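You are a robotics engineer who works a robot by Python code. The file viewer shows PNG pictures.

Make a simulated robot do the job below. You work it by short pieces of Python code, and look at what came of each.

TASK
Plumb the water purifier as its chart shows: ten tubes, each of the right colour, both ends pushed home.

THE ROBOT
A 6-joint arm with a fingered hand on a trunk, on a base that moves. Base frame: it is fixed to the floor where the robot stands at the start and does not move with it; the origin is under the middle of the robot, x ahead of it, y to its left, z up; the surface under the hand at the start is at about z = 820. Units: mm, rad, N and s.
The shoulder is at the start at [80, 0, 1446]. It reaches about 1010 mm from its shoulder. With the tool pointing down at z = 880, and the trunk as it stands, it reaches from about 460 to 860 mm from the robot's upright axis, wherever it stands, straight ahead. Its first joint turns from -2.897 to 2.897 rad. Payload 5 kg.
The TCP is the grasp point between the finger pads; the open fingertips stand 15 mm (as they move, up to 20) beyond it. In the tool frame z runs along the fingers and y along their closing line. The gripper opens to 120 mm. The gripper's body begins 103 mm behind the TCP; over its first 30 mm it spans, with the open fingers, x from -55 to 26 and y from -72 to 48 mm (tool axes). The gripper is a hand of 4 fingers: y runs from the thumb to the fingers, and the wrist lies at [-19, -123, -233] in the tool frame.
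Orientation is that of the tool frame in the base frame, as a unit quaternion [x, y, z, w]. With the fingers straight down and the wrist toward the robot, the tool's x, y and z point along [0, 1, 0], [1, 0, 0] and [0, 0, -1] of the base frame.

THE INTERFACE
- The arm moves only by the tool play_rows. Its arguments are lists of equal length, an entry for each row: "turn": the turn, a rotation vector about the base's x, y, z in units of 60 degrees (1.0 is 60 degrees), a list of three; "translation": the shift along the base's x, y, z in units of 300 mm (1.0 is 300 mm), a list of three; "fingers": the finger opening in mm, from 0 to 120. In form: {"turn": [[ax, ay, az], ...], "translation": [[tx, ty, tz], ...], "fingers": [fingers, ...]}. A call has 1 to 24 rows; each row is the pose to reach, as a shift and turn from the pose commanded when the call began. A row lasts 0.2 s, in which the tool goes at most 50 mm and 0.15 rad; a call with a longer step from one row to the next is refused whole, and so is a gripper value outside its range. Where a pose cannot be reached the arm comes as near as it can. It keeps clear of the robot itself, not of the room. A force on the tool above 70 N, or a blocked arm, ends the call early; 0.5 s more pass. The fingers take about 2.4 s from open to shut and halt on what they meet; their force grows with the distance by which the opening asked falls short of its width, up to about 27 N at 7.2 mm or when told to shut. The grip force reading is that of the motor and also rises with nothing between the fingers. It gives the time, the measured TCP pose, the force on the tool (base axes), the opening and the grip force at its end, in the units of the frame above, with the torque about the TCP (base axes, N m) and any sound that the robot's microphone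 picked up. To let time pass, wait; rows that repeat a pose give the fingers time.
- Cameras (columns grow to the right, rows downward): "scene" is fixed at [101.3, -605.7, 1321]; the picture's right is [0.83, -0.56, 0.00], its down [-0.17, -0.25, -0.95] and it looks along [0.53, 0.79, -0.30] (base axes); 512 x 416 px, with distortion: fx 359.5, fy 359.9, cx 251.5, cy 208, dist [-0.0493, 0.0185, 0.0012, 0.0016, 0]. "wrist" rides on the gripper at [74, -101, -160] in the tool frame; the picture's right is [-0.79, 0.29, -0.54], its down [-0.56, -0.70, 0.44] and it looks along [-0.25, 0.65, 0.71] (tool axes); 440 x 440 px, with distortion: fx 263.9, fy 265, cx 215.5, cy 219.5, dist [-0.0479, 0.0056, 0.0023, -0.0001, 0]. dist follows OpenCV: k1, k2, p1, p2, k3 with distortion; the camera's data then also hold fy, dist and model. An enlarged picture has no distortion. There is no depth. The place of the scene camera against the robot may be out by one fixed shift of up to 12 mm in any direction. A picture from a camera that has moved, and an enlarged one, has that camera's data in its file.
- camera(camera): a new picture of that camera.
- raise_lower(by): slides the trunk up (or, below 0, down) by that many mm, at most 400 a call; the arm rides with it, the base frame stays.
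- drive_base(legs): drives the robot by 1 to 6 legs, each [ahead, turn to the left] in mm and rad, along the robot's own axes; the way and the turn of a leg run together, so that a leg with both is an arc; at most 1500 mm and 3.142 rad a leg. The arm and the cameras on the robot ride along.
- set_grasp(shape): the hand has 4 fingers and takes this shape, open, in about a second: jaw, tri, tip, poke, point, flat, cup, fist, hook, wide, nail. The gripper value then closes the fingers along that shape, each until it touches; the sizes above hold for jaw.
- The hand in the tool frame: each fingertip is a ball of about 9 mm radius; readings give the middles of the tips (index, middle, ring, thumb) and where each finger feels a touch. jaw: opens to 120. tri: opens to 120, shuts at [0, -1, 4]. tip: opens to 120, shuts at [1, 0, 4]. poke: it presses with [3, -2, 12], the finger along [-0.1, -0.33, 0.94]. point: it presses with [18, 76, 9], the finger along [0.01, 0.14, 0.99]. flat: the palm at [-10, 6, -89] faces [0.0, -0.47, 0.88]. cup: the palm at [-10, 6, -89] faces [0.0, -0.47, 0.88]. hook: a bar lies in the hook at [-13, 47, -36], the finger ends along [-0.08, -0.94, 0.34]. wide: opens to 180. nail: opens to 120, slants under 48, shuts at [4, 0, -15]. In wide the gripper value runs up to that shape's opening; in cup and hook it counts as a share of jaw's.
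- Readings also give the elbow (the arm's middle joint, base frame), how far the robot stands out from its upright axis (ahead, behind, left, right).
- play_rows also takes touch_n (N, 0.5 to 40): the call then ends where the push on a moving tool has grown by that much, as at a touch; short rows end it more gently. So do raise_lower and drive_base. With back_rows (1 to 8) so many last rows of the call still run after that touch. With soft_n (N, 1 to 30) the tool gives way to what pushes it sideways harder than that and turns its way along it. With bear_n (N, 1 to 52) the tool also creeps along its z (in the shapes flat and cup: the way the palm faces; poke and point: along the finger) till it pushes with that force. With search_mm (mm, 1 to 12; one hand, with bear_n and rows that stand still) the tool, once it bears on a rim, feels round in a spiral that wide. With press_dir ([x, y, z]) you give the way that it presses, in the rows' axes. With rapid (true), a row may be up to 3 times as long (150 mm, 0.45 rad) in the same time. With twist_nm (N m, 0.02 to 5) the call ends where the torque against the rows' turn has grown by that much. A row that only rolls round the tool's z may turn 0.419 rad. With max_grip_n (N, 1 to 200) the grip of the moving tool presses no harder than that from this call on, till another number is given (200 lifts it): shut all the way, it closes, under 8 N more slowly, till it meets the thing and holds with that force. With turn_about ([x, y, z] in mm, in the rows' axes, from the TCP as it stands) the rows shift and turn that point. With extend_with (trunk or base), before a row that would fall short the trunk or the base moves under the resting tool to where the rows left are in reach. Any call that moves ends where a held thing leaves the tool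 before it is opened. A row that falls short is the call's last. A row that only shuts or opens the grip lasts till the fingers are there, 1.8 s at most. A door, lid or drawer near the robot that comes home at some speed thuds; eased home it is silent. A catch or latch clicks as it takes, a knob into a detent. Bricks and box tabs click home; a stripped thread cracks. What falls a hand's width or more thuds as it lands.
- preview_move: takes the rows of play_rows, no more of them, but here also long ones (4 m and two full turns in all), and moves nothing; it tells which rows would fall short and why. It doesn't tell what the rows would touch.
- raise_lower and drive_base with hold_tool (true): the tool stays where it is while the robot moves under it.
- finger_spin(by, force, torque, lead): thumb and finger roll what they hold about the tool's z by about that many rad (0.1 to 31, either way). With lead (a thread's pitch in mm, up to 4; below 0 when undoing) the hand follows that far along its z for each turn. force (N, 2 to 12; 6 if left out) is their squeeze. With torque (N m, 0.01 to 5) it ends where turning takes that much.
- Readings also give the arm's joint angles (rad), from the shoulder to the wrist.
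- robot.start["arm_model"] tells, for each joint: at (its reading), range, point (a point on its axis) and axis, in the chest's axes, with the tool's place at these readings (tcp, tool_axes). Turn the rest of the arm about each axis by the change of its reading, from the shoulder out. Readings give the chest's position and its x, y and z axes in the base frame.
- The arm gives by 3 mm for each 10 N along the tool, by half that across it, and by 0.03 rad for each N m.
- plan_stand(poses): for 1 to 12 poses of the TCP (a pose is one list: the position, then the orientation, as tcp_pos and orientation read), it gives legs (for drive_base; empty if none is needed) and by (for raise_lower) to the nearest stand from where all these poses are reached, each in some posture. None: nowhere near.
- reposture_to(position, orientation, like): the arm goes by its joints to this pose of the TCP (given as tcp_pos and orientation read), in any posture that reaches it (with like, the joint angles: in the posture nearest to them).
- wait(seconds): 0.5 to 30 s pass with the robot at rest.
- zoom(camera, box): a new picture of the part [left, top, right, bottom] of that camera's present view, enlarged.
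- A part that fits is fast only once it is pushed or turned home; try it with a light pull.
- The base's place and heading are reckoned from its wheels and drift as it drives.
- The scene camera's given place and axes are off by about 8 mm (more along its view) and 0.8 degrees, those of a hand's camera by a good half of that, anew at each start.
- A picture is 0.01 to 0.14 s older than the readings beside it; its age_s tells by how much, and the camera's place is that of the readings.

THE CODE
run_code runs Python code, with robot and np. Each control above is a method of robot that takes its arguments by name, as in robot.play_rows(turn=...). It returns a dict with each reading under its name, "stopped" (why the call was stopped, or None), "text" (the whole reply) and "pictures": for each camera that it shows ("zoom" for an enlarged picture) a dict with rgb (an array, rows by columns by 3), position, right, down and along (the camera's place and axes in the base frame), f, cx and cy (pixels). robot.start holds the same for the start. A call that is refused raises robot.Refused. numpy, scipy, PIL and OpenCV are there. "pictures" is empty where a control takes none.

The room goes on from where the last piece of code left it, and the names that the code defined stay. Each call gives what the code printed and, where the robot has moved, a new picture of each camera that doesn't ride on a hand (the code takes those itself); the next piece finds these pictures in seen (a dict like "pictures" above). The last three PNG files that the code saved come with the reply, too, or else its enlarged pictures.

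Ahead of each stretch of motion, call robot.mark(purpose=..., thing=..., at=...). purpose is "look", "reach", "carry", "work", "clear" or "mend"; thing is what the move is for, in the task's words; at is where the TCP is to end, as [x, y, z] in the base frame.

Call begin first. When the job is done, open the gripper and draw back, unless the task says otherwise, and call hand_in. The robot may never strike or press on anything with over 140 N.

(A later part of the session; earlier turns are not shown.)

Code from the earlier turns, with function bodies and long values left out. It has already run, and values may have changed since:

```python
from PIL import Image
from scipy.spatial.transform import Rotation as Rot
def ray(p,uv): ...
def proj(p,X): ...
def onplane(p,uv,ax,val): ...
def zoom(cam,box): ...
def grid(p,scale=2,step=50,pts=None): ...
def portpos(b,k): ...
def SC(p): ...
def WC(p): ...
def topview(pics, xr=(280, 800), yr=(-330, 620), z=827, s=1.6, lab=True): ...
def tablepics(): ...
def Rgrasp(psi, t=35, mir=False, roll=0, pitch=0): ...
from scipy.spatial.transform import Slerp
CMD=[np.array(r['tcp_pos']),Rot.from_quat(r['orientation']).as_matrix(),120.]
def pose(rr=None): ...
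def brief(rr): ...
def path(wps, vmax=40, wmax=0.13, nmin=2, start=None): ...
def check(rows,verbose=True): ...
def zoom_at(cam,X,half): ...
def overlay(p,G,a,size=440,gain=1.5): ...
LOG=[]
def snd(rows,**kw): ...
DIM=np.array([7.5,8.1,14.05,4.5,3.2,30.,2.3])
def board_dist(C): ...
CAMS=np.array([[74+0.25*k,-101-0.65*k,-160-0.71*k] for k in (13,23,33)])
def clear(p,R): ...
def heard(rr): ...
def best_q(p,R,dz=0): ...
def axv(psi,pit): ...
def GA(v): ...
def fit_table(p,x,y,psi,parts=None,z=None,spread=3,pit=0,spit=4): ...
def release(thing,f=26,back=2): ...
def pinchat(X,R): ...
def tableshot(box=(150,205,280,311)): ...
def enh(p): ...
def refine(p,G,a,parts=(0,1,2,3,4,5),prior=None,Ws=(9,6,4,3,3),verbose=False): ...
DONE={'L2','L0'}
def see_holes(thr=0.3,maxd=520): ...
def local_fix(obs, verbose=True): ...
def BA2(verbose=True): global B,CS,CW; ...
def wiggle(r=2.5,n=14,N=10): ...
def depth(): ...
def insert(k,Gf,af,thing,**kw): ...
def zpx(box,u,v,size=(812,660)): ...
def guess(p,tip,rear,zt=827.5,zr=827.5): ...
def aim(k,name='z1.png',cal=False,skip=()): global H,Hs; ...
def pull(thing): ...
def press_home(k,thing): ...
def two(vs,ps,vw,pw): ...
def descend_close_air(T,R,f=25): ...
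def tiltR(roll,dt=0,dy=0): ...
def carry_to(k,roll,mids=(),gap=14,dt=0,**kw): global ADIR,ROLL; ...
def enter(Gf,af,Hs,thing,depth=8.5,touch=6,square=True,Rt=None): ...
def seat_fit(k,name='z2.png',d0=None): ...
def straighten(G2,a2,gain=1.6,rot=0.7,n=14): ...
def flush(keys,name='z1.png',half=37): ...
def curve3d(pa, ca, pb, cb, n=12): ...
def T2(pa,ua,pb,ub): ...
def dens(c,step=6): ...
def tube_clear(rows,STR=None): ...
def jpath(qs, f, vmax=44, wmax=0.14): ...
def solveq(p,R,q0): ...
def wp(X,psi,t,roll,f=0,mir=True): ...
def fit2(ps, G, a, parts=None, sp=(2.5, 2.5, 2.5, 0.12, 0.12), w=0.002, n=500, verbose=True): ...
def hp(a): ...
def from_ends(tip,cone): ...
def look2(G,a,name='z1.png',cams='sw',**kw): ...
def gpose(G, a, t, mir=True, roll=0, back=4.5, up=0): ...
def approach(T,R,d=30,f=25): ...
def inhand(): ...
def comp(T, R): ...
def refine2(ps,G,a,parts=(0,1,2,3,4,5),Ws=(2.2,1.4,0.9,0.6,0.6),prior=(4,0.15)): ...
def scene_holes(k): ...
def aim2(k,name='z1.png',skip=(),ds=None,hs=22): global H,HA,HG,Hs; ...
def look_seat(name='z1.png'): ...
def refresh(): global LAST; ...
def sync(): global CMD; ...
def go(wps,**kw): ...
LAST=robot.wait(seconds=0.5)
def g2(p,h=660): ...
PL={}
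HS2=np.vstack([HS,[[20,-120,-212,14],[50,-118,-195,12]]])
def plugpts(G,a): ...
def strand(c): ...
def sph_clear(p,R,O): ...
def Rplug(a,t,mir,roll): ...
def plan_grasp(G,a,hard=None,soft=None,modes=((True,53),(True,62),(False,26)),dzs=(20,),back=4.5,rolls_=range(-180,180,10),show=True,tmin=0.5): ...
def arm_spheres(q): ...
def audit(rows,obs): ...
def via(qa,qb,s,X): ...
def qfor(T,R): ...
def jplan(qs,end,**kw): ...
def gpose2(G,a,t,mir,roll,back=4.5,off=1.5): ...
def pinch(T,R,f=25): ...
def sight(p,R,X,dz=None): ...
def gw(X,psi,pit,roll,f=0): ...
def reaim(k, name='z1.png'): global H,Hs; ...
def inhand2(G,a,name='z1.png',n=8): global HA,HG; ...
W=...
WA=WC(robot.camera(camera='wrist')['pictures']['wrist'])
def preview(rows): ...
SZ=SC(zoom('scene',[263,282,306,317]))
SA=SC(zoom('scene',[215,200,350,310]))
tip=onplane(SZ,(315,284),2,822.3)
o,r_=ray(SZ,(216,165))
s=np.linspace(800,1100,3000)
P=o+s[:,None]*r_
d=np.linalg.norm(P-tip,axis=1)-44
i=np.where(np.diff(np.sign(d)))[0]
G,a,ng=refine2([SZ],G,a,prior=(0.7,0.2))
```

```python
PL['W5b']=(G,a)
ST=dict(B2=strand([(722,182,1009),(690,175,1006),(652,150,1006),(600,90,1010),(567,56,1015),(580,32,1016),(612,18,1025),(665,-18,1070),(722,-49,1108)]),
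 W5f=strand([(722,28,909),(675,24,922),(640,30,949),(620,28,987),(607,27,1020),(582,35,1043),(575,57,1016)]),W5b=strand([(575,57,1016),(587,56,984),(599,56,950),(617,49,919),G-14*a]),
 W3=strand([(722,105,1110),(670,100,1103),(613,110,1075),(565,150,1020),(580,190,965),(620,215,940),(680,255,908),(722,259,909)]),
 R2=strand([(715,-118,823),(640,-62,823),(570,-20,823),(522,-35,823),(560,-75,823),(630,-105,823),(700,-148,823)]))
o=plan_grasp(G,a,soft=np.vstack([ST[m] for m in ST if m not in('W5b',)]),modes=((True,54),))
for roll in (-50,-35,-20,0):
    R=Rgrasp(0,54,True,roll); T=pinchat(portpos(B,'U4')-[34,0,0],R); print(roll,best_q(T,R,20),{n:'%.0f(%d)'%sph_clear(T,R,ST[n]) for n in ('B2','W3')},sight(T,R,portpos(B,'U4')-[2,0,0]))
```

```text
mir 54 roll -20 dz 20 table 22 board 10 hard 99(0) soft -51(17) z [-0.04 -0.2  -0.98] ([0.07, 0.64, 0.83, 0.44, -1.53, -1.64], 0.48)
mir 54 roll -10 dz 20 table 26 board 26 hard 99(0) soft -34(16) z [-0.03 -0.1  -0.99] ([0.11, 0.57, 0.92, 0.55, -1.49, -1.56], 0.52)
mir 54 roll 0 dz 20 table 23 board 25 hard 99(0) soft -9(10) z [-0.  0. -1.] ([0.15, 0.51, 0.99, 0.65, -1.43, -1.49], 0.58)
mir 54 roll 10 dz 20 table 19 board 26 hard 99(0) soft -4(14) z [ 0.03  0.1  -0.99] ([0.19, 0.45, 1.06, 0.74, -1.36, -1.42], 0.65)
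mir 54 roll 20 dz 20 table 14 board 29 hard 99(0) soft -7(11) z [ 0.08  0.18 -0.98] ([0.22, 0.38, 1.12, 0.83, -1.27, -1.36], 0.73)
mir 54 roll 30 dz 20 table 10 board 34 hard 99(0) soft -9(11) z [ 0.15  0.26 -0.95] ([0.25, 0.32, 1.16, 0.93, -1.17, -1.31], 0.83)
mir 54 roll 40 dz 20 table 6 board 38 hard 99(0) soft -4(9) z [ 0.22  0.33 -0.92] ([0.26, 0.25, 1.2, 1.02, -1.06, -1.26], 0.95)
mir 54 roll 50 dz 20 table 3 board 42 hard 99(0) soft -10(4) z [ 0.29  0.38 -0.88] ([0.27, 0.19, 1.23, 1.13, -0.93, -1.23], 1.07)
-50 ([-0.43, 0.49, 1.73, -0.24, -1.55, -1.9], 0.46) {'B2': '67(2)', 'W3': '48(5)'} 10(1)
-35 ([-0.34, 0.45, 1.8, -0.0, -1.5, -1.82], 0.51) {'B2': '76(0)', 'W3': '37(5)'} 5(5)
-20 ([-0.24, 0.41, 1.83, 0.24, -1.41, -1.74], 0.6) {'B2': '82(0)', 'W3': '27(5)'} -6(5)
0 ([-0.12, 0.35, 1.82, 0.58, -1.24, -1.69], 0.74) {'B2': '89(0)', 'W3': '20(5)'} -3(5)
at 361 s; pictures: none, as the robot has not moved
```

```python
T,R=gpose2(G,a,54,True,38); pre=(T-26*R[:,2]+[0,-6,-3],R,25); p_,R_=pose(); sl=Slerp([0,1],Rot.from_matrix([R_,R]))
W=[(np.array([545,-70,1030.]),sl(0.4).as_matrix(),20),(np.array([610,-75,915.]),sl(0.85).as_matrix(),25),(pre[0]+[-8,-32,4],R,25),pre]; rows=path(W,vmax=36); check(rows); audit(rows,dict(ST,Q=plugpts(G,a))); r=preview(rows)
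```

```text
rows 15 ik True joint margin 0.38 max dq 0.11 q [ 0.29  0.25  1.27  0.98 -1.14 -1.23] clear table/board/wall [ 29.  42. 571.]
audit (mm,row,part) {'B2': (47, 8, 3), 'W5f': (-4, 12, 3), 'W5b': (13, 14, 0), 'W3': (130, 14, 4), 'R2': (27, 12, 5), 'Q': (13, 14, 0)} forearm low 981
preview: every row is in reach
fingertips at the last pose, as now bent (base frame): [[656.0, 28.0, 874.0], [650.0, -5.0, 907.0], [661.0, -26.0, 912.0], [646.0, 14.0, 869.0]]
at 361 s; pictures: scene
```

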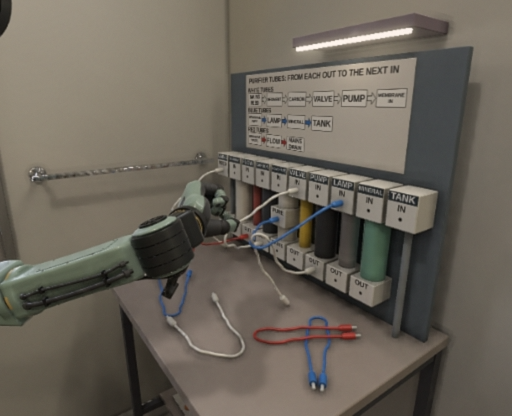

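```python
def outline(p,G,a,n=14):
    r,c0,c1,rc,rs,tp,rt=DIM
    a=a/np.linalg.norm(a); c=np.array(p['position'])-G; s0=c@a; e1=c-s0*a; D=np.linalg.norm(e1); e1/=D; e2=np.cross(a,e1)
    segs=[]; ring=lambda s,rad,th,sg=1:G+s*a+rad*(sg*np.cos(th)[:,None]*e1+np.sin(th)[:,None]*e2)
    for (s1,r1),(s2,r2),m,pid in (((-c1+.5,rc+(r-rc)*.5/(c1-c0)),(-c0-.5,r-(r-rc)*.5/(c1-c0)),n//3,0),((-c0+1,r),(15,r),n,1),((20,rs),(tp-2,rs),n//2,2)):
        for sg in (1,-1):
            ss=np.linspace(s1,s2,m); rr=np.linspace(r1,r2,m); ca=rr/D
            segs.append((G+ss[:,None]*a+rr[:,None]*(ca[:,None]*e1+sg*np.sqrt(1-ca**2)[:,None]*e2),pid))
    segs.append((ring(16,r,np.linspace(-1.3,1.3,n)),3))
    for k in (1,-1): segs.append((ring(16,r,k*np.linspace(0.55,1.3,5),-1 if s0>16 else 1),3))
    segs.append((ring(tp,rt,np.linspace(-0.8,0.8,n//2),1 if s0<tp else -1),4))
    segs.append((ring(-c1,rc,np.linspace(-1.3,1.3,n//2)),5))
    rear=-s0>0.35*D   # seen from behind: the tube's foot and the shoulder show too
    segs.append((ring(-c1,3.0,np.linspace(-1.2,1.2,n//2)),5 if rear else 9)); segs.append((ring(-c0,r,np.linspace(-1.3,1.3,n//2)),5 if rear else 9))
    allp=proj(p,np.vstack([s for s,_ in segs])); U=[];N=[];I=[];i=0
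    for s,pid in segs:
        u=allp[i:i+len(s)]; i+=len(s); t=np.gradient(u,axis=0); t/=np.linalg.norm(t,axis=1)[:,None]+1e-9
        U.append(u);N.append(np.c_[t[:,1],-t[:,0]]);I+= [pid]*len(s)
    return np.vstack(U),np.vstack(N),np.array(I),np.vstack([s for s,_ in segs])
def multi(ps,G,a,n=8,sd=1.5,sa=0.05,**kw):
    rng=np.random.default_rng(1); out=[]
    for i in range(n):
        a1=a+(i>0)*rng.normal(size=3)*sa; a1/=np.linalg.norm(a1); out.append(refine2(ps,G+(i>0)*rng.normal(size=3)*sd,a1,Ws=(3,2,1.3,0.9,0.6,0.6),**kw))
    out.sort(key=lambda o:-sum(o[2]))
    for o in out[:3]: print('   ',o[2],o[0],np.round(hp(o[1]),1),'tip z %.1f'%(o[0]+30*o[1])[2])
    Image.fromarray(np.hstack([np.array(overlay(p,*out[0][:2])) for p in ps])).save('z1.png'); return out[0][:2]
robot.mark(purpose='reach',thing='white tube for MEMBRANE IN',at=T.tolist())
go(W,vmax=36,quiet=True); brief(LAST)
G,a=multi([SC(zoom_at('scene',G+8*a,22)),WC(zoom_at('wrist',G+4*a,45))],G,a)
```

```text
settled by [ 0.46  0.54 -1.11]
t 364.7 {'stopped': None, 'tcp_pos': [656.8636489802248, 24.93990903664782, 855.5865145352327], 'wrist_force': [-1.0, -2.4, 0.0], 'ft_torque': [0.07, -0.03, -0.07], 'finger_gap': 23.7, 'grasp_force': 0.1} tips [4.5, 21.4, -14.4] [2.9, -22.1, -15.8]
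   joints allow a turn about the tool's z of: [3.84, -1.396]
    [15, 11] [658.52  34.54 846.63] [-38.2 -57.2] tip z 821.4
    [6, 19] [653.97  31.06 854.62] [-25.  -43.8] tip z 833.9
    [7, 8] [647.56  29.91 857.65] [-30.8 -50. ] tip z 834.7
at 365 s; pictures: scene, z1.png
```

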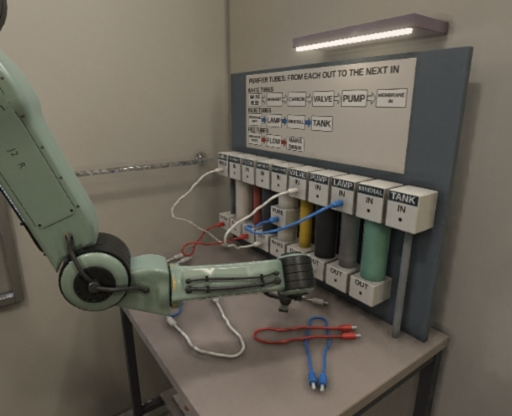

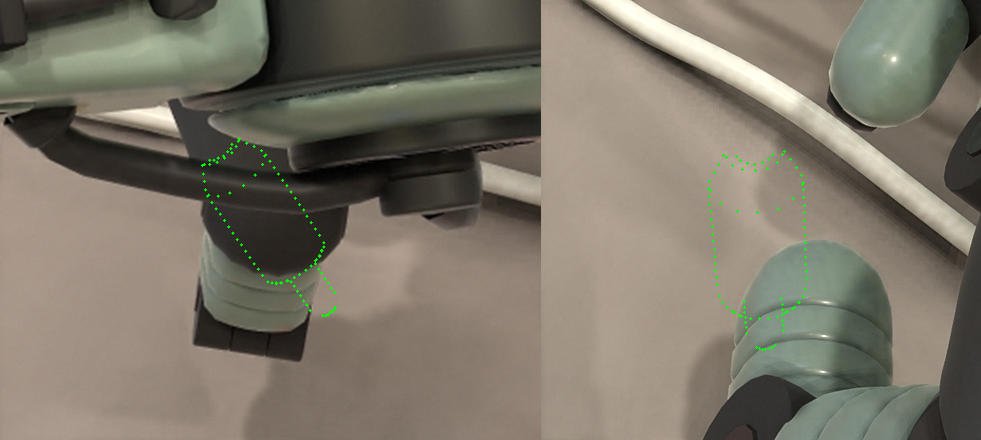

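```python
SZ=SC(zoom('scene',[295,283,338,318])); grid(SZ,2,50).save('z1.png')
WA=WC(robot.camera(camera='wrist')['pictures']['wrist']); grid(WA,2,50).save('z2.png')
```

```text
at 365 s; pictures: z1.png, z2.png
```

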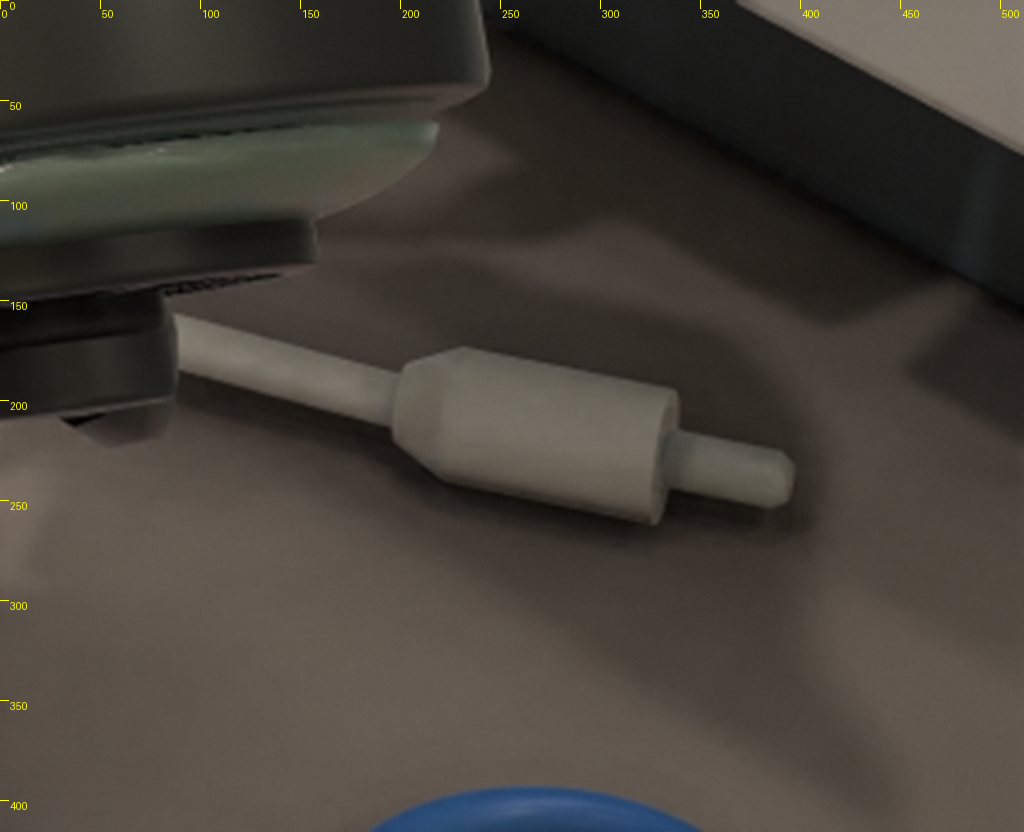

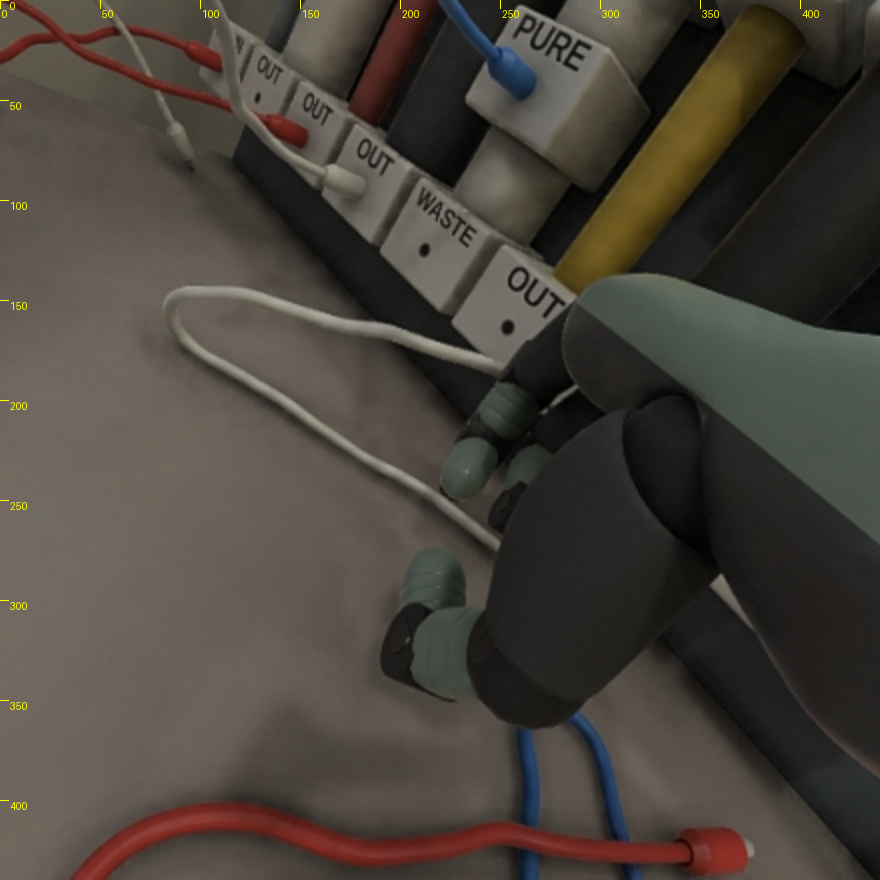

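```python
x,y,psi=guess(SZ,(393,240),(197,202)); v,sc=fit_table(SZ,x,y,psi); print(v,sc); G,a=GA(v)
print('strand on table',[onplane(WA,u,2,824).round(0) for u in ((250,274),(190,235),(130,195),(90,170),(85,150))])
def seated(keys=None): return np.vstack([np.vstack([plugpts(portpos(B,k)-[16,0,0],np.array([1.,0,0]))[:10],[np.r_[portpos(B,k)-[s,0,0],3] for s in (33,38,43)]]) for k in (keys or DONE)])
for dpsi in (0,15,25,35):
    print('dpsi',dpsi); o=plan_grasp(G,axv(v[2]+dpsi,0),hard=seated(),modes=((True,54),(True,62),(True,68)),rolls_=range(-10,21,5),back=5)
    R=Rgrasp(v[2]+dpsi,62,True,0); T=pinchat(G-5*a+[0,0,2.5],R); print('  ',np.round(clear(T,R)),sph_clear(T,R,seated()))
```

```text
[747.19   2.46 -55.16  -1.17] 0.910142959403031
strand on table [array([741.,  26., 824.]), array([698.,  88., 824.]), array([658., 149., 824.]), array([631., 187., 824.]), array([639., 224., 824.])]
dpsi 0
   [  1. -11. 547.] (np.float64(11.37908325226357), 13)
dpsi 15
   [  1.  -3. 587.] (np.float64(9.563378814973667), 13)
dpsi 25
   [  1.  -3. 593.] (np.float64(10.839185507051837), 12)
dpsi 35
   [  1.  -3. 601.] (np.float64(8.13691602823798), 12)
at 365 s; pictures: none, as the robot has not moved
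```

```python
res=[]; SEAT=seated()
for dpsi in range(0,26,5):
    for t in range(56,76,2):
        for roll in range(-12,9,2):
            R=Rgrasp(v[2]+dpsi,t,True,roll); T=pinchat(G-5*a+[0,0,2.5],R); C=T+HS2[:,:3]@R.T; tb=C[:,2]-HS2[:,3]-820; bd=board_dist(C)-HS2[:,3]; cam=(T+CAMS@R.T)[:,2].min()-12-820
            res.append((min(tb[2:].min()+1,bd.min(),cam),dpsi,t,roll,tb[2:].min(),2+tb[2:].argmin(),cam,bd.min(),bd.argmin(),sph_clear(T,R,SEAT)[0]))
res=np.array(sorted(res,reverse=True)); print(res[:25].round(1))
```

```text
[[ 0.5 25.  60.  -6.  -0.5  2.  22.9  0.9 11.   6.7]
 [ 0.5 20.  60.  -6.  -0.5  2.  22.9  0.9 11.   6.2]
 [ 0.3 25.  58.  -6.  -0.2  2.  28.8  0.3 10.   4.7]
 [ 0.1 25.  62.  -6.  -0.9  2.  17.   1.  11.   8.9]
 [ 0.1 20.  62.  -6.  -0.9  2.  17.   1.  11.   8.4]
 [ 0.1 15.  62.  -6.  -0.9  2.  17.   0.1 12.   8.7]
 [ 0.  20.  58.  -6.  -0.2  2.  28.8  0.  10.   4.2]
 [-0.2 25.  66.  -4.  -0.2  2.   1.3 -0.2 11.  14.5]
 [-0.2 20.  66.  -4.  -0.2  2.   1.3 -0.2 11.  13.8]
 [-0.2 10.  66.  -4.  -0.2  2.   1.3 -0.2 11.  14.3]
 [-0.2 15.  66.  -4.  -0.2  2.   1.3 -0.2 11.  13.7]
 [-0.2 25.  64.  -6.  -1.2  2.  11.1  1.  11.  11.3]
 [-0.2 20.  64.  -6.  -1.2  2.  11.1  1.  11.  10.9]
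 [-0.2 15.  64.  -6.  -1.2  2.  11.1  1.  11.  11.1]
 [-0.3 25.  56.  -4.   1.5  2.  30.9 -0.3 11.   3.8]
 [-0.3 25.  64.  -4.   0.1  2.   7.3 -0.3 11.  11.9]
 [-0.3 20.  64.  -4.   0.1  2.   7.3 -0.3 11.  11.2]
 [-0.3 15.  64.  -4.   0.1  2.   7.3 -0.3 11.  11.2]
 [-0.3 20.  56.  -4.   1.5  2.  30.9 -0.3 10.   2.9]
 [-0.4 25.  58.  -4.   1.1  2.  25.  -0.4 11.   5.4]
 [-0.4 20.  58.  -4.   1.1  2.  25.  -0.4 11.   4.6]
 [-0.4 25.  62.  -4.   0.5  2.  13.2 -0.4 11.   9.6]
 [-0.4 20.  62.  -4.   0.5  2.  13.2 -0.4 11.   8.8]
 [-0.4 15.  62.  -4.   0.5  2.  13.2 -0.4 11.   8.7]
 [-0.4 20.  60.  -4.   0.8  2.  19.1 -0.4 11.   6.6]]
at 365 s; pictures: none, as the robot has not moved
```

```python
R=Rgrasp(-36,60,True,-4); X=np.array([716,14,847.]); pre=(pinchat(X,R),R,27); p_,R_=pose(); sl=Slerp([0,1],Rot.from_matrix([R_,R]))
W=[(pinchat([680,8,864],sl(0.5).as_matrix()),sl(0.5).as_matrix(),26),pre]; rows=path(W,vmax=24,wmax=0.12); check(rows); audit(rows,dict(seat=SEAT,Q=plugpts(G,a),B2=ST['B2'],R2=ST['R2']))
robot.mark(purpose='reach',thing='white tube for MEMBRANE IN',at=pinchat(G-5*a+[0,0,2.5],R).tolist())
go(W,vmax=24,wmax=0.12,quiet=True); brief(LAST)
WA=WC(robot.camera(camera='wrist')['pictures']['wrist']); SZ=SC(zoom('scene',[280,270,350,327])); Image.fromarray(np.hstack([np.array(overlay(p,G,a,size=600)) for p in (SZ,WA)])).save('z1.png')
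```

```text
rows 13 ik True joint margin 0.88 max dq 0.13 q [-0.06  0.14  1.29  0.   -0.32 -1.3 ] clear table/board/wall [ 17.   3. 580.]
audit (mm,row,part) {'seat': (-10, 8, 11), 'Q': (13, 12, 0), 'B2': (1, 9, 16), 'R2': (34, 1, 5)} forearm low 941
settled by [-1.28 -0.96 -0.17]
t 368.0 {'stopped': None, 'tcp_pos': [716.8188181219298, -5.259694108349313, 857.0293425675119], 'wrist_force': [-31.5, -25.7, 21.1], 'ft_torque': [2.01, -1.5, 1.32], 'finger_gap': 29.2, 'grasp_force': 0.0} tips [3.2, 23.6, -15.9] [3.1, -23.3, -16.2]
   touch: [-, -, [-35.8, 32.8, -39.3], -] | joints allow a turn about the tool's z of: [0.0, -2.269]
at 368 s; pictures: scene, z1.png
```

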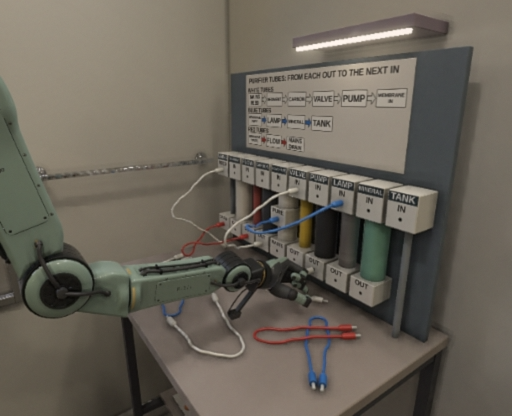

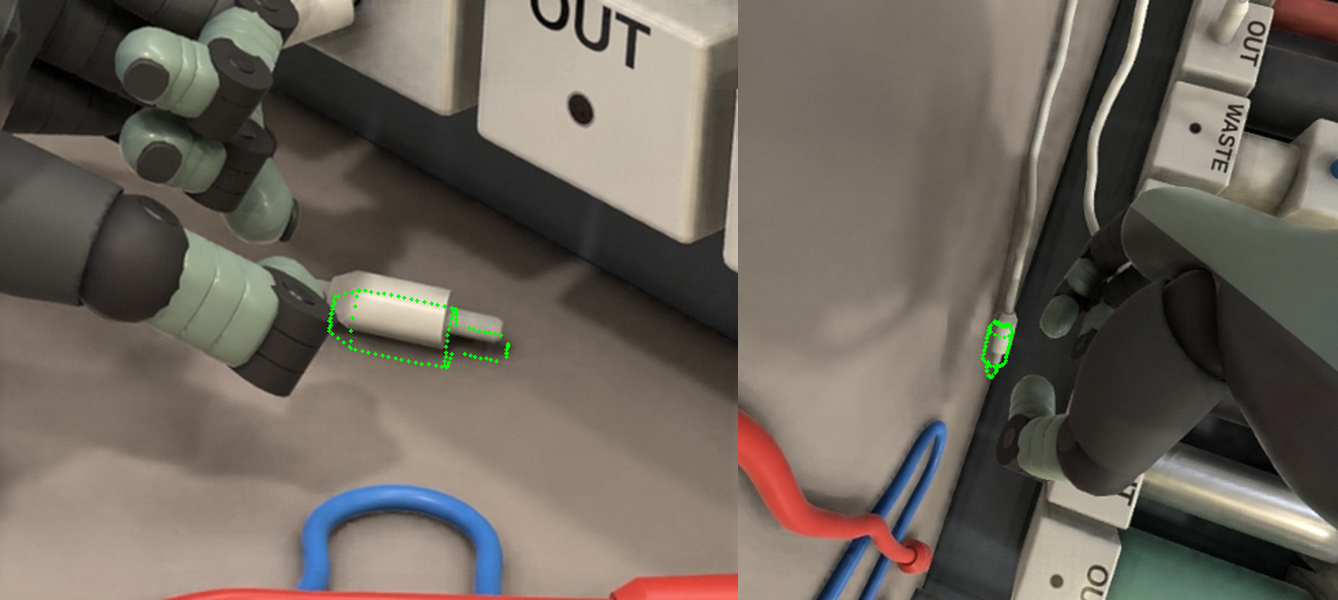

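```python
robot.mark(purpose='mend',thing='back off the seated plug',at=(pose()[0]+[-20,-16,6]).tolist())
p0=CMD[0].copy(); e=pose()[0]-p0; print('deflection',e)
rr=snd([(p0+np.array([-26,-21,12.])*s,CMD[1],27) for s in (0.35,0.7,1,1)]); sync()
SZ=SC(zoom('scene',[290,255,345,312])); Image.fromarray(np.hstack([np.array(Image.fromarray(enh(SZ)).resize((800,650),Image.BICUBIC)),np.array(Image.fromarray(enh(robot.camera(camera='wrist')['pictures']['wrist'])).resize((650,650),Image.BICUBIC))])).save('z1.png')
```

```text
deflection [-11.31 -10.05  14.65]
t 369.4 {'stopped': None, 'tcp_pos': [699.8, -14.6, 855.5], 'wrist_force': [-1.2, -0.7, 0.6], 'ft_torque': [0.11, -0.14, 0.03], 'finger_gap': 27.4, 'grasp_force': 0.0} tips [3.9, 22.9, -14.6] [3.4, -22.8, -16.3]
   touch: [-, -, [-38.2, 45.0, -38.4], -] | joints allow a turn about the tool's z of: [0.175, -2.618]
at 370 s; pictures: scene, z1.png
```

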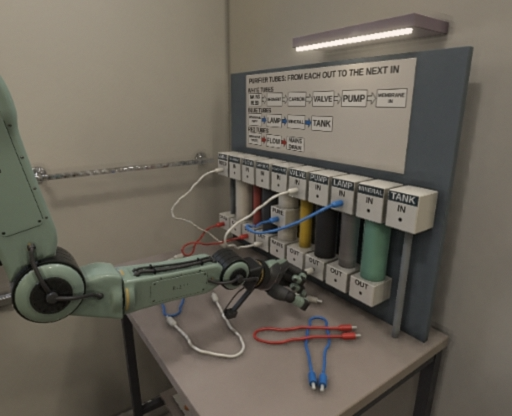

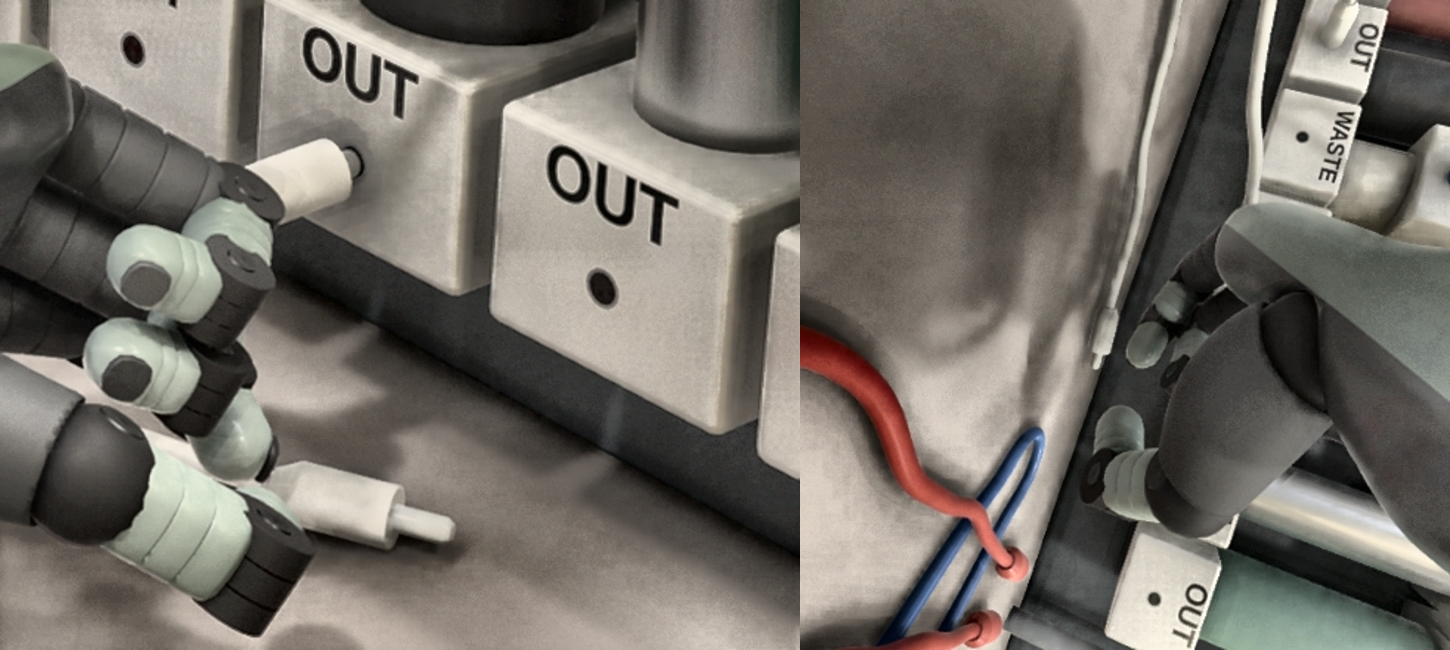

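```python
DONE.discard('L6'); H=portpos(B,'L6'); GL=H-[23,0,0]; aL=np.array([1.,0,0]); OL=np.vstack([plugpts(GL,aL)[:10],[np.r_[GL-[s,0,0],3] for s in (17,22)]])
p_,R_=pose(); R1=Rgrasp(-15,56,True,5); R2=Rgrasp(0,54,True,12); T=pinchat(GL-[4,0,0],R2)
W=[(p_+[-2,-14,-1],R_,27),(p_+[-14,-42,8],R_,27),(pinchat([690,-40,915],R1),R1,26),(T+[-12,-18,36],R2,25),(T+[-10,-6,28],R2,25)]
rows=path(W,vmax=22,wmax=0.12); check(rows); audit(rows,dict(L6=OL,seat=seated(),B2=ST['B2'],R2=ST['R2'])); print([round(float(sph_clear(p,R,OL)[0])) for p,R,f in rows])
```

```text
rows 12 ik True joint margin 0.63 max dq 0.25 q [ 0.27  0.28  1.31  1.18 -1.12 -2.37] clear table/board/wall [ 30.  29. 603.]
audit (mm,row,part) {'L6': (-1, 0, 11), 'seat': (72, 9, 13), 'B2': (1, 10, 13), 'R2': (28, 1, 5)} forearm low 950
[-1, 14, 25, 21, 18, 21, 22, 22, 22, 23, 22, 19]
at 370 s; pictures: none, as the robot has not moved
```

```python
robot.mark(purpose='mend',thing='white plug in PUMP OUT: push home again',at=T.tolist())
go(W,vmax=22,wmax=0.12,quiet=True); brief(LAST)
zw=WC(zoom_at('wrist',GL,50)); zs=SC(zoom_at('scene',GL,30)); WA=WC(robot.camera(camera='wrist')['pictures']['wrist'])
Image.fromarray(np.hstack([np.array(overlay(p,GL,aL)) for p in (zs,zw,WA)])).save('z1.png')
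```

```text
settled by [ 0.88 -1.02 -0.99]
t 372.7 {'stopped': None, 'tcp_pos': [730.9832780451204, 22.47630840147714, 929.2123640162368], 'wrist_force': [-0.1, -0.9, -0.5], 'ft_torque': [-0.03, 0.02, -0.02], 'finger_gap': 26.1, 'grasp_force': 0.0} tips [4.0, 22.1, -15.1] [3.4, -22.8, -16.3]
   joints allow a turn about the tool's z of: [1.396, -1.396]
at 373 s; pictures: scene, z1.png
```

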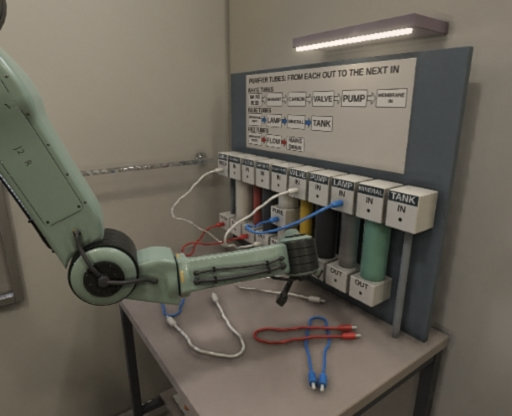

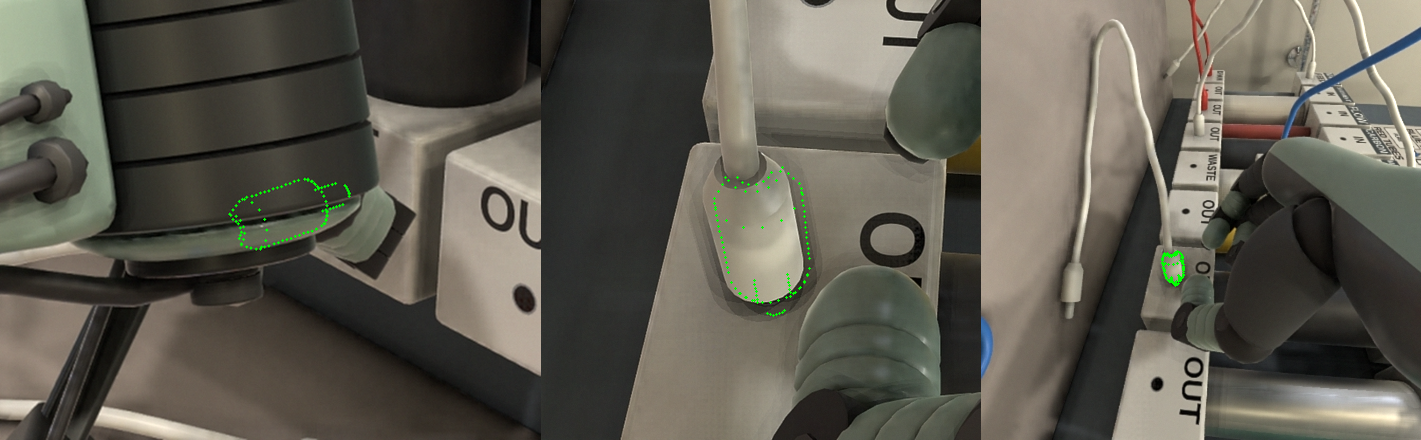

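```python
obs=see_holes(thr=0.6); x=local_fix(obs); p_,R_=pose(); Q=Rot.from_rotvec(x[3:]).as_matrix(); Hs=p_+Q.T@(H-p_-x[:3]); print('hole in hand frame',Hs-H)
out=[]
for d0,dy,dz in ((7,0,0.05),(6,-0.05,0.08),(8,-.05,0.05),(5,0,0.1)):
    a=np.array([1,dy,dz]); a/=np.linalg.norm(a); G=Hs-(30-d0)*a
    out.append(refine(zw,G,a,parts=(0,1,3,5),prior=lambda G,a:((G+a*(Hs[0]+2-G[0])/a[0])-Hs)[1:]/0.5,Ws=(14,9,6,4,3,3)))
out.sort(key=lambda o:-o[2])
for o in out: print(o[2:],o[0]-Hs,np.degrees(o[1][1:]))
G,a=out[0][:2]; overlay(zw,G,a).save('z1.png')
T,R=gpose2(G,np.array([1.,0,0]),55,True,12,back=3.5,off=1.0); print(clear(T,R),clear(T+[8,0,0],R))
```

```text
holes [('U2', 0.96, [-0.2, 0.0]), ('U3', 1.05, [0.1, -0.1]), ('L4', 1.13, [0.1, 0.2]), ('L5', 1.22, [0.0, -0.3]), ('L7', 1.38, [0.0, 0.1])] fix [-0.15 -0.09  0.74] [-0.2  -0.06 -0.09] sd [0.67 0.17 0.16]
hole in hand frame [ 0.12  0.19 -0.75]
(131, 162) [-22.35   0.48  -1.2 ] [-1.65  2.62]
(130, 162) [-22.33   0.5   -1.2 ] [-1.66  2.62]
(129, 148) [-22.41   1.27  -1.52] [-5.88  4.25]
(128, 148) [-22.44   1.26  -1.51] [-5.88  4.23]
(np.float64(70.53669092822781), np.float64(14.666248909373966), np.float64(596.7461640488555)) (np.float64(70.53669092822781), np.float64(8.189621462312456), np.float64(596.7461640488555))
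at 373 s; pictures: z1.png
```

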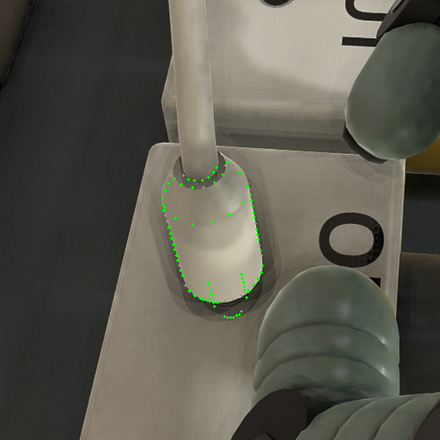

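```python
Gc=np.r_[G[0],Hs[1]+0.3,Hs[2]-0.6]; T,R=gpose2(Gc,np.array([1.,0,0]),55,True,12,back=3.5,off=1.0)
pinch(T,R); rr=snd([(CMD[0],CMD[1],0)]*2,max_grip_n=200); sync(); p_,R_=pose(); HG=R_.T@(Gc-p_); HA=R_.T@np.array([1.,0,0]); print('depth %.1f'%depth())
def press_home(k,thing,steps=(2,4,5,5,5,5,5,5,5)):
    rr=snd([(CMD[0]+[dx,0,0],CMD[1],0) for dx in steps],bear_n=15,press_dir=[1,0,0]); print('depth %.1f'%depth())
    if not heard(rr): rr=wiggle(n=15); print('depth %.1f'%depth())
    ok=heard(rr)
    if ok:
        if -rr['wrist_force'][0]<10: snd([(CMD[0],CMD[1],0)]*3,bear_n=13,press_dir=[1,0,0]); print('depth %.1f'%depth())
        pull(thing); DONE.add(k)
    look_seat(); return ok
robot.mark(purpose='work',thing='white tube into PUMP OUT',at=(p_+[7,0,0]).tolist())
press_home('L6','white tube into PUMP OUT')
```

```text
t 373.9 {'stopped': None, 'tcp_pos': [741.4, 27.0, 904.1], 'wrist_force': [0.4, -0.5, 0.3], 'ft_torque': [-0.01, 0.02, -0.04], 'finger_gap': 26.1, 'grasp_force': 0.1} tips [4.0, 22.1, -15.1] [3.4, -22.8, -16.3]
   joints allow a turn about the tool's z of: [1.396, -1.396]
t 375.8 {'stopped': None, 'tcp_pos': [741.4, 27.5, 903.8], 'wrist_force': [0.7, 1.1, -0.9], 'ft_torque': [0.0, -0.01, 0.01], 'finger_gap': 10.5, 'grasp_force': 5.2} tips [5.3, 14.7, -14.4] [3.1, -16.6, -17.1]
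   mean force: [0.08, 0.55, 0.08] | touch: [[3.1, 6.2, -12.9], -, -, [4.0, -7.7, -15.7]] | joints allow a turn about the tool's z of: [1.396, -1.396]
t 376.7 {'stopped': None, 'tcp_pos': [741.0, 29.3, 904.4], 'wrist_force': [-0.6, 1.6, 0.6], 'ft_torque': [0.02, -0.03, 0.05], 'finger_gap': 7.0, 'grasp_force': 27.3} tips [4.7, 12.1, -14.5] [3.5, -14.2, -16.7]
   mean force: [0.08, 1.89, 0.45] | touch: [[0.5, 6.1, -9.3], -, -, [0.7, -7.8, -12.3]] | joints allow a turn about the tool's z of: [1.396, -1.396]
depth 7.6
t 378.7 {'stopped': None, 'tcp_pos': [750.3, 28.8, 905.1], 'wrist_force': [-13.7, 1.7, 3.4], 'ft_torque': [0.01, -0.01, 0.02], 'finger_gap': 8.6, 'grasp_force': 26.8} tips [6.0, 12.9, -14.0] [3.5, -14.2, -16.7]
   mean force: [-12.08, 1.24, 2.46] | touch: [[2.2, 7.4, -9.0], -, -, [0.8, -7.5, -10.9]] | joints allow a turn about the tool's z of: [1.396, -1.396]
depth 15.2
t 381.1 {'stopped': None, 'tcp_pos': [747.3, 29.1, 905.1], 'wrist_force': [-17.3, -0.1, 1.3], 'ft_torque': [-0.06, -0.02, 0.0], 'finger_gap': 9.4, 'grasp_force': 27.1} tips [6.0, 12.9, -14.0] [4.4, -16.5, -17.6]
   touch: [[2.8, 6.5, -9.2], -, -, [1.0, -7.9, -10.8]] | joints allow a turn about the tool's z of: [1.396, -1.396]
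depth 12.2
at 381 s; pictures: scene, z1.png
```

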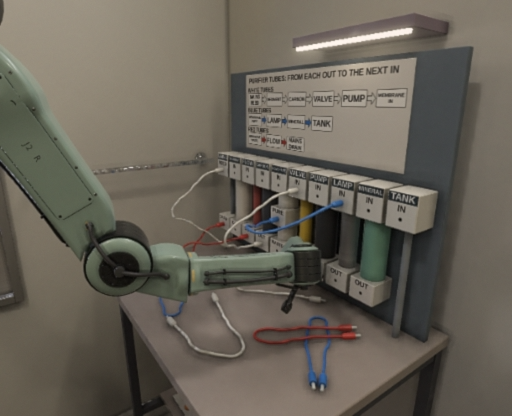

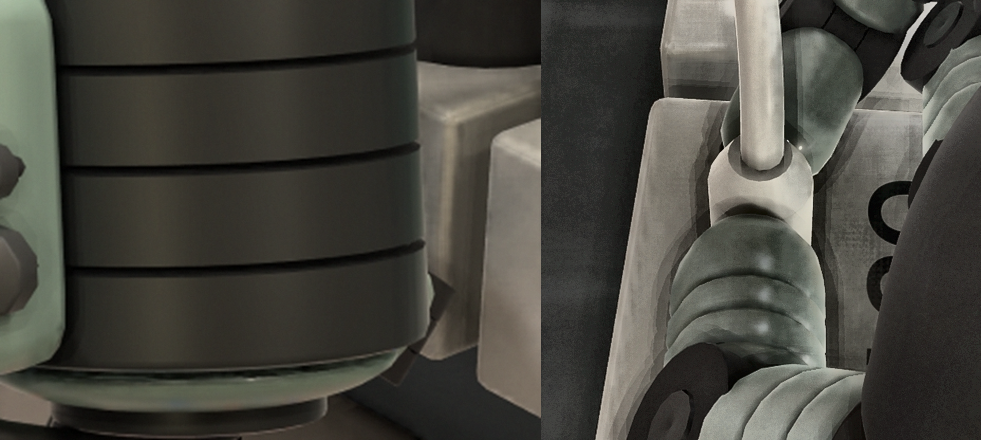

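```python
def seat2(k,name='z1.png',d0=12):
    refresh(); p_,R_=pose(); H=portpos(B,k); obs=[o for o in see_holes(thr=0.6) if o[0]!=k]; x=local_fix(obs); Q=Rot.from_rotvec(x[3:]).as_matrix(); Hh=p_+Q.T@(H-p_-x[:3])
    zw=WC(zoom_at('wrist',Hh-[20,0,0],40)); out=[]
    for dd,dy,dz in ((0,0,0),(2,0,0),(-2,0,0),(0,.05,0),(0,-.05,0),(0,0,.05),(0,0,-.05)):
        a=np.array([1.,dy,dz]); a/=np.linalg.norm(a); G=Hh-(30-d0-dd)*a
        out.append(refine(zw,G,a,parts=(0,1,3,5),prior=lambda G,a:np.r_[((G+a*(Hh[0]+3-G[0])/a[0])-Hh)[1:]/0.4,a[1:]/0.04],Ws=(12,8,5,4,3,3)))
    out.sort(key=lambda o:-o[2])
    for o in out[:4]: print(o[2:],'depth %.1f'%(30+(o[0]-Hh)[0]),(o[0]-Hh)[1:],np.degrees(o[1][1:]),'in hand',R_.T@(o[0]-p_))
    Image.fromarray(np.hstack([np.array(overlay(zw,*out[0][:2])),enh(zw)])).resize((1320,660),Image.BICUBIC).save(name); return out[0][0],out[0][1],Hh
G2,a2,Hh=seat2('L6'); print(LAST['text'][-400:])
```

```text
holes [('U2', 0.92, [-0.2, 0.1]), ('U3', 1.0, [0.2, -0.0]), ('L4', 1.14, [-0.2, 0.1]), ('L5', 1.11, [0.0, -0.1])] fix [-0.04 -0.33 -0.38] [-0.04 -0.05 -0.09] sd [0.87 0.82 0.32]
(53, 106) depth 10.3 [-0.59 -0.18] [1.51 1.59] in hand [  6.23  -0.88 -15.56]
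(53, 104) depth 9.1 [-2.92  0.18] [1.76 1.1 ] in hand [  6.27  -3.08 -17.04]
(50, 106) depth 10.7 [-1.1 -0.1] [-1.52  1.62] in hand [  5.85  -1.36 -15.34]
(50, 103) depth 9.1 [-2.03  0.03] [-1.32  1.42] in hand [  6.48  -2.24 -16.77]
]]
joint angles: [0.243, 0.34, 0.0, 1.14, 1.232, -1.056, -2.487]
elbow: [249.3, -39.1, 1098.5]
joints allow a turn about the tool's z of: [1.396, -1.396]
trunk travel left (down, up): [-747.0, 93.0]
robot x, y, heading: [-0.5, 0.0, -0.003]
stands out: [753.0, 296.0, 338.0, 338.0]
chest position: [-1.7, -0.9, 1467.8]
chest axes: [[1.0, 0.0002, 0.002], [-0.0002, 1.0, 0.0001], [-0.002, -0.0001, 1.0]]
at 381 s; pictures: z1.png
```

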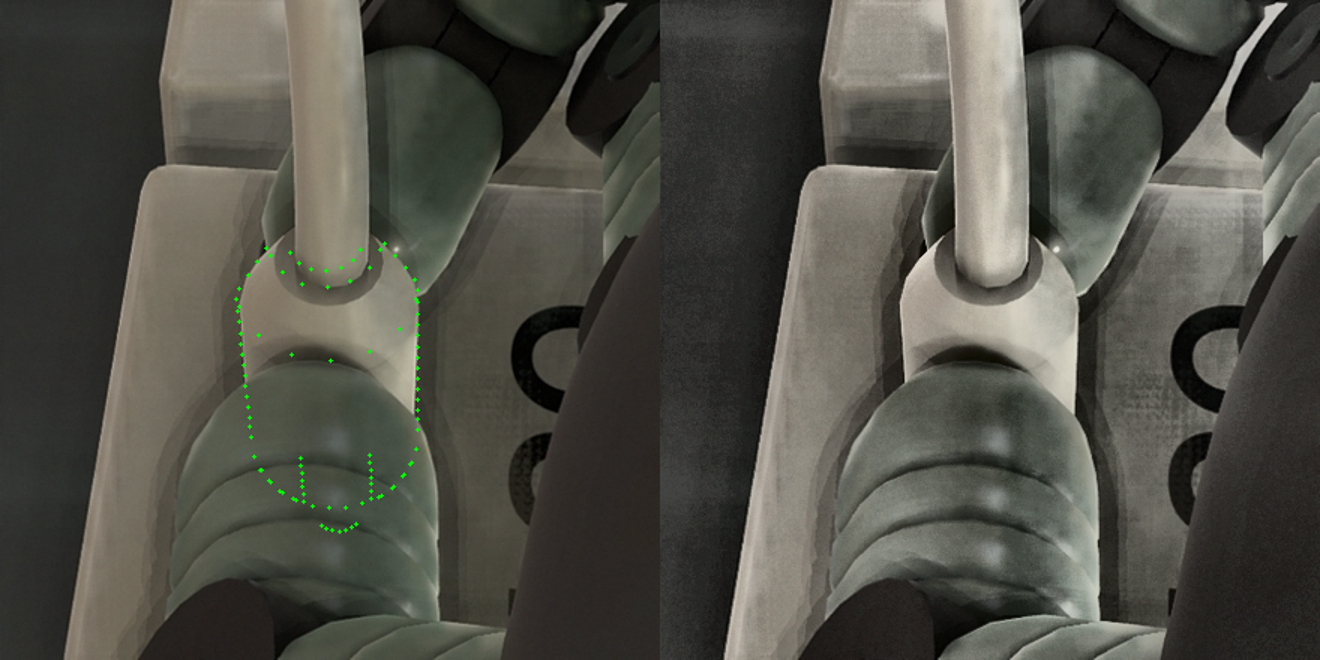

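```python
zw=WC(zoom_at('wrist',Hh-[20,0,0],40))
for d0 in (12,13,14,15):
    a=np.array([1.,0,0]); o=refine(zw,Hh-(30-d0)*a,a,parts=(0,1,3,5),prior=lambda G,a:np.r_[((G+a*(Hh[0]+3-G[0])/a[0])-Hh)[1:]/0.4,a[1:]/0.03],Ws=(6,4,3,3)); print(d0,o[2:],'depth %.1f'%(30+(o[0]-Hh)[0]),(o[0]-Hh)[1:],np.degrees(o[1][1:]))
Image.fromarray(np.hstack([np.array(overlay(zw,Hh-(30-d0)*a,a)) for d0 in (12,14)])).resize((1320,660),Image.BICUBIC).save('z1.png')
for L,_,_ in LOG[-4:]: print([l for l in L['text'].split('\n') if 'heard' in l or 'sound' in l])
```

```text
12 (47, 97) depth 10.6 [-0.39 -0.21] [1.06 1.26]
13 (45, 96) depth 11.0 [-1.52 -0.01] [2.13 0.74]
14 (44, 100) depth 9.4 [-3.25  0.26] [-0.11  1.59]
15 (46, 102) depth 13.7 [-1.01 -0.06] [-2.64  1.21]
[]
[]
[]
[]
at 381 s; pictures: z1.png
```

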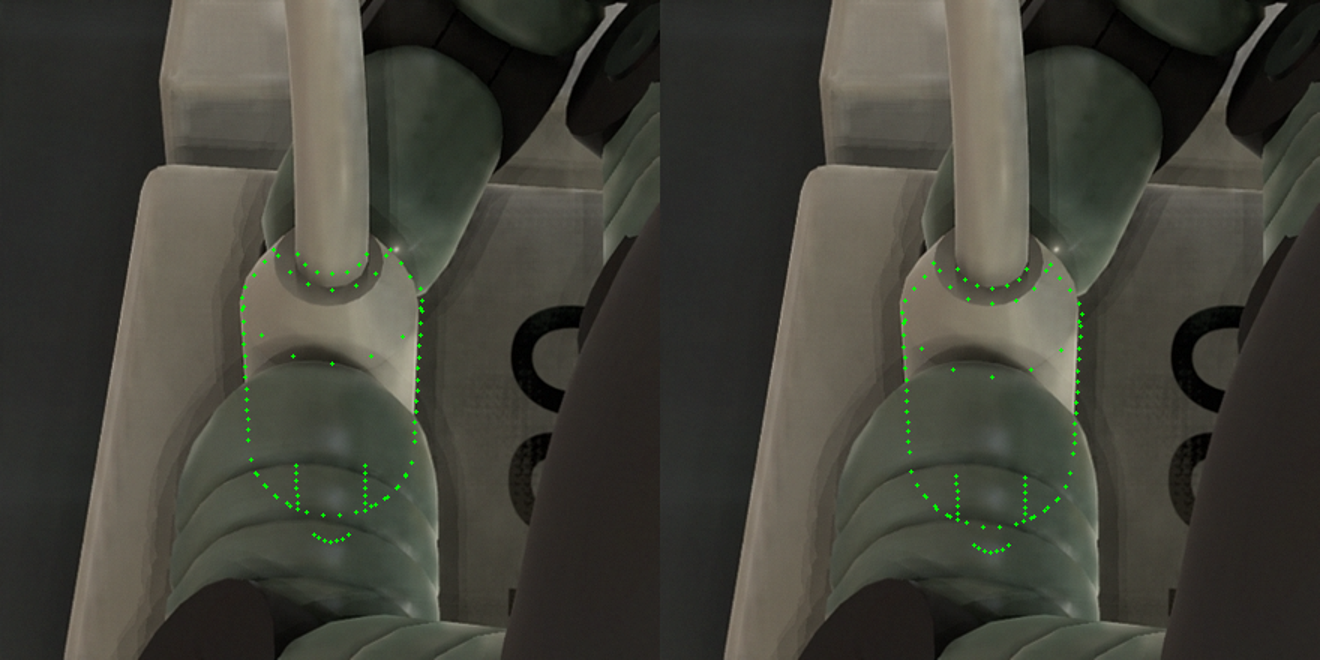

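```python
pull('white tube in PUMP OUT')
release('white tube in PUMP OUT',f=28)
p_,R_=pose(); R1=Rgrasp(-8,50,True,0)
W=[(p_+[-14,-6,28],R_,30),(pinchat([690,-30,940],R1),R1,40),(pinchat([670,-40,915],R1),R1,50)]
rows=path(W,vmax=26); check(rows); audit(rows,dict(seat=seated(DONE|{'L6'}),B2=ST['B2']))
go(W,vmax=26,quiet=True)
zs=zoom_at('scene',H-[10,0,0],18); flush(['L6','M4','L3'],'z2.png'); Image.fromarray(enh(zs)).resize((800,650),Image.BICUBIC).save('z1.png')
WA=WC(robot.camera(camera='wrist')['pictures']['wrist']); grid(WA,2,50).save('z3.png')
```

```text
pull 2.6 N, hand moved -2.3
rows 7 ik True joint margin 0.56 max dq 0.13 q [ 0.32  0.16  1.52  0.89 -1.12 -2.22] clear table/board/wall [ 84.  18. 597.]
audit (mm,row,part) {'seat': (7, 0, 1), 'B2': (-2, 2, 13)} forearm low 991
settled by [2.03 1.31 0.7 ]
pose off by [2.58 0.78 0.7 ] -> resync
at 385 s; pictures: scene, z2.png, z1.png, z3.png
```

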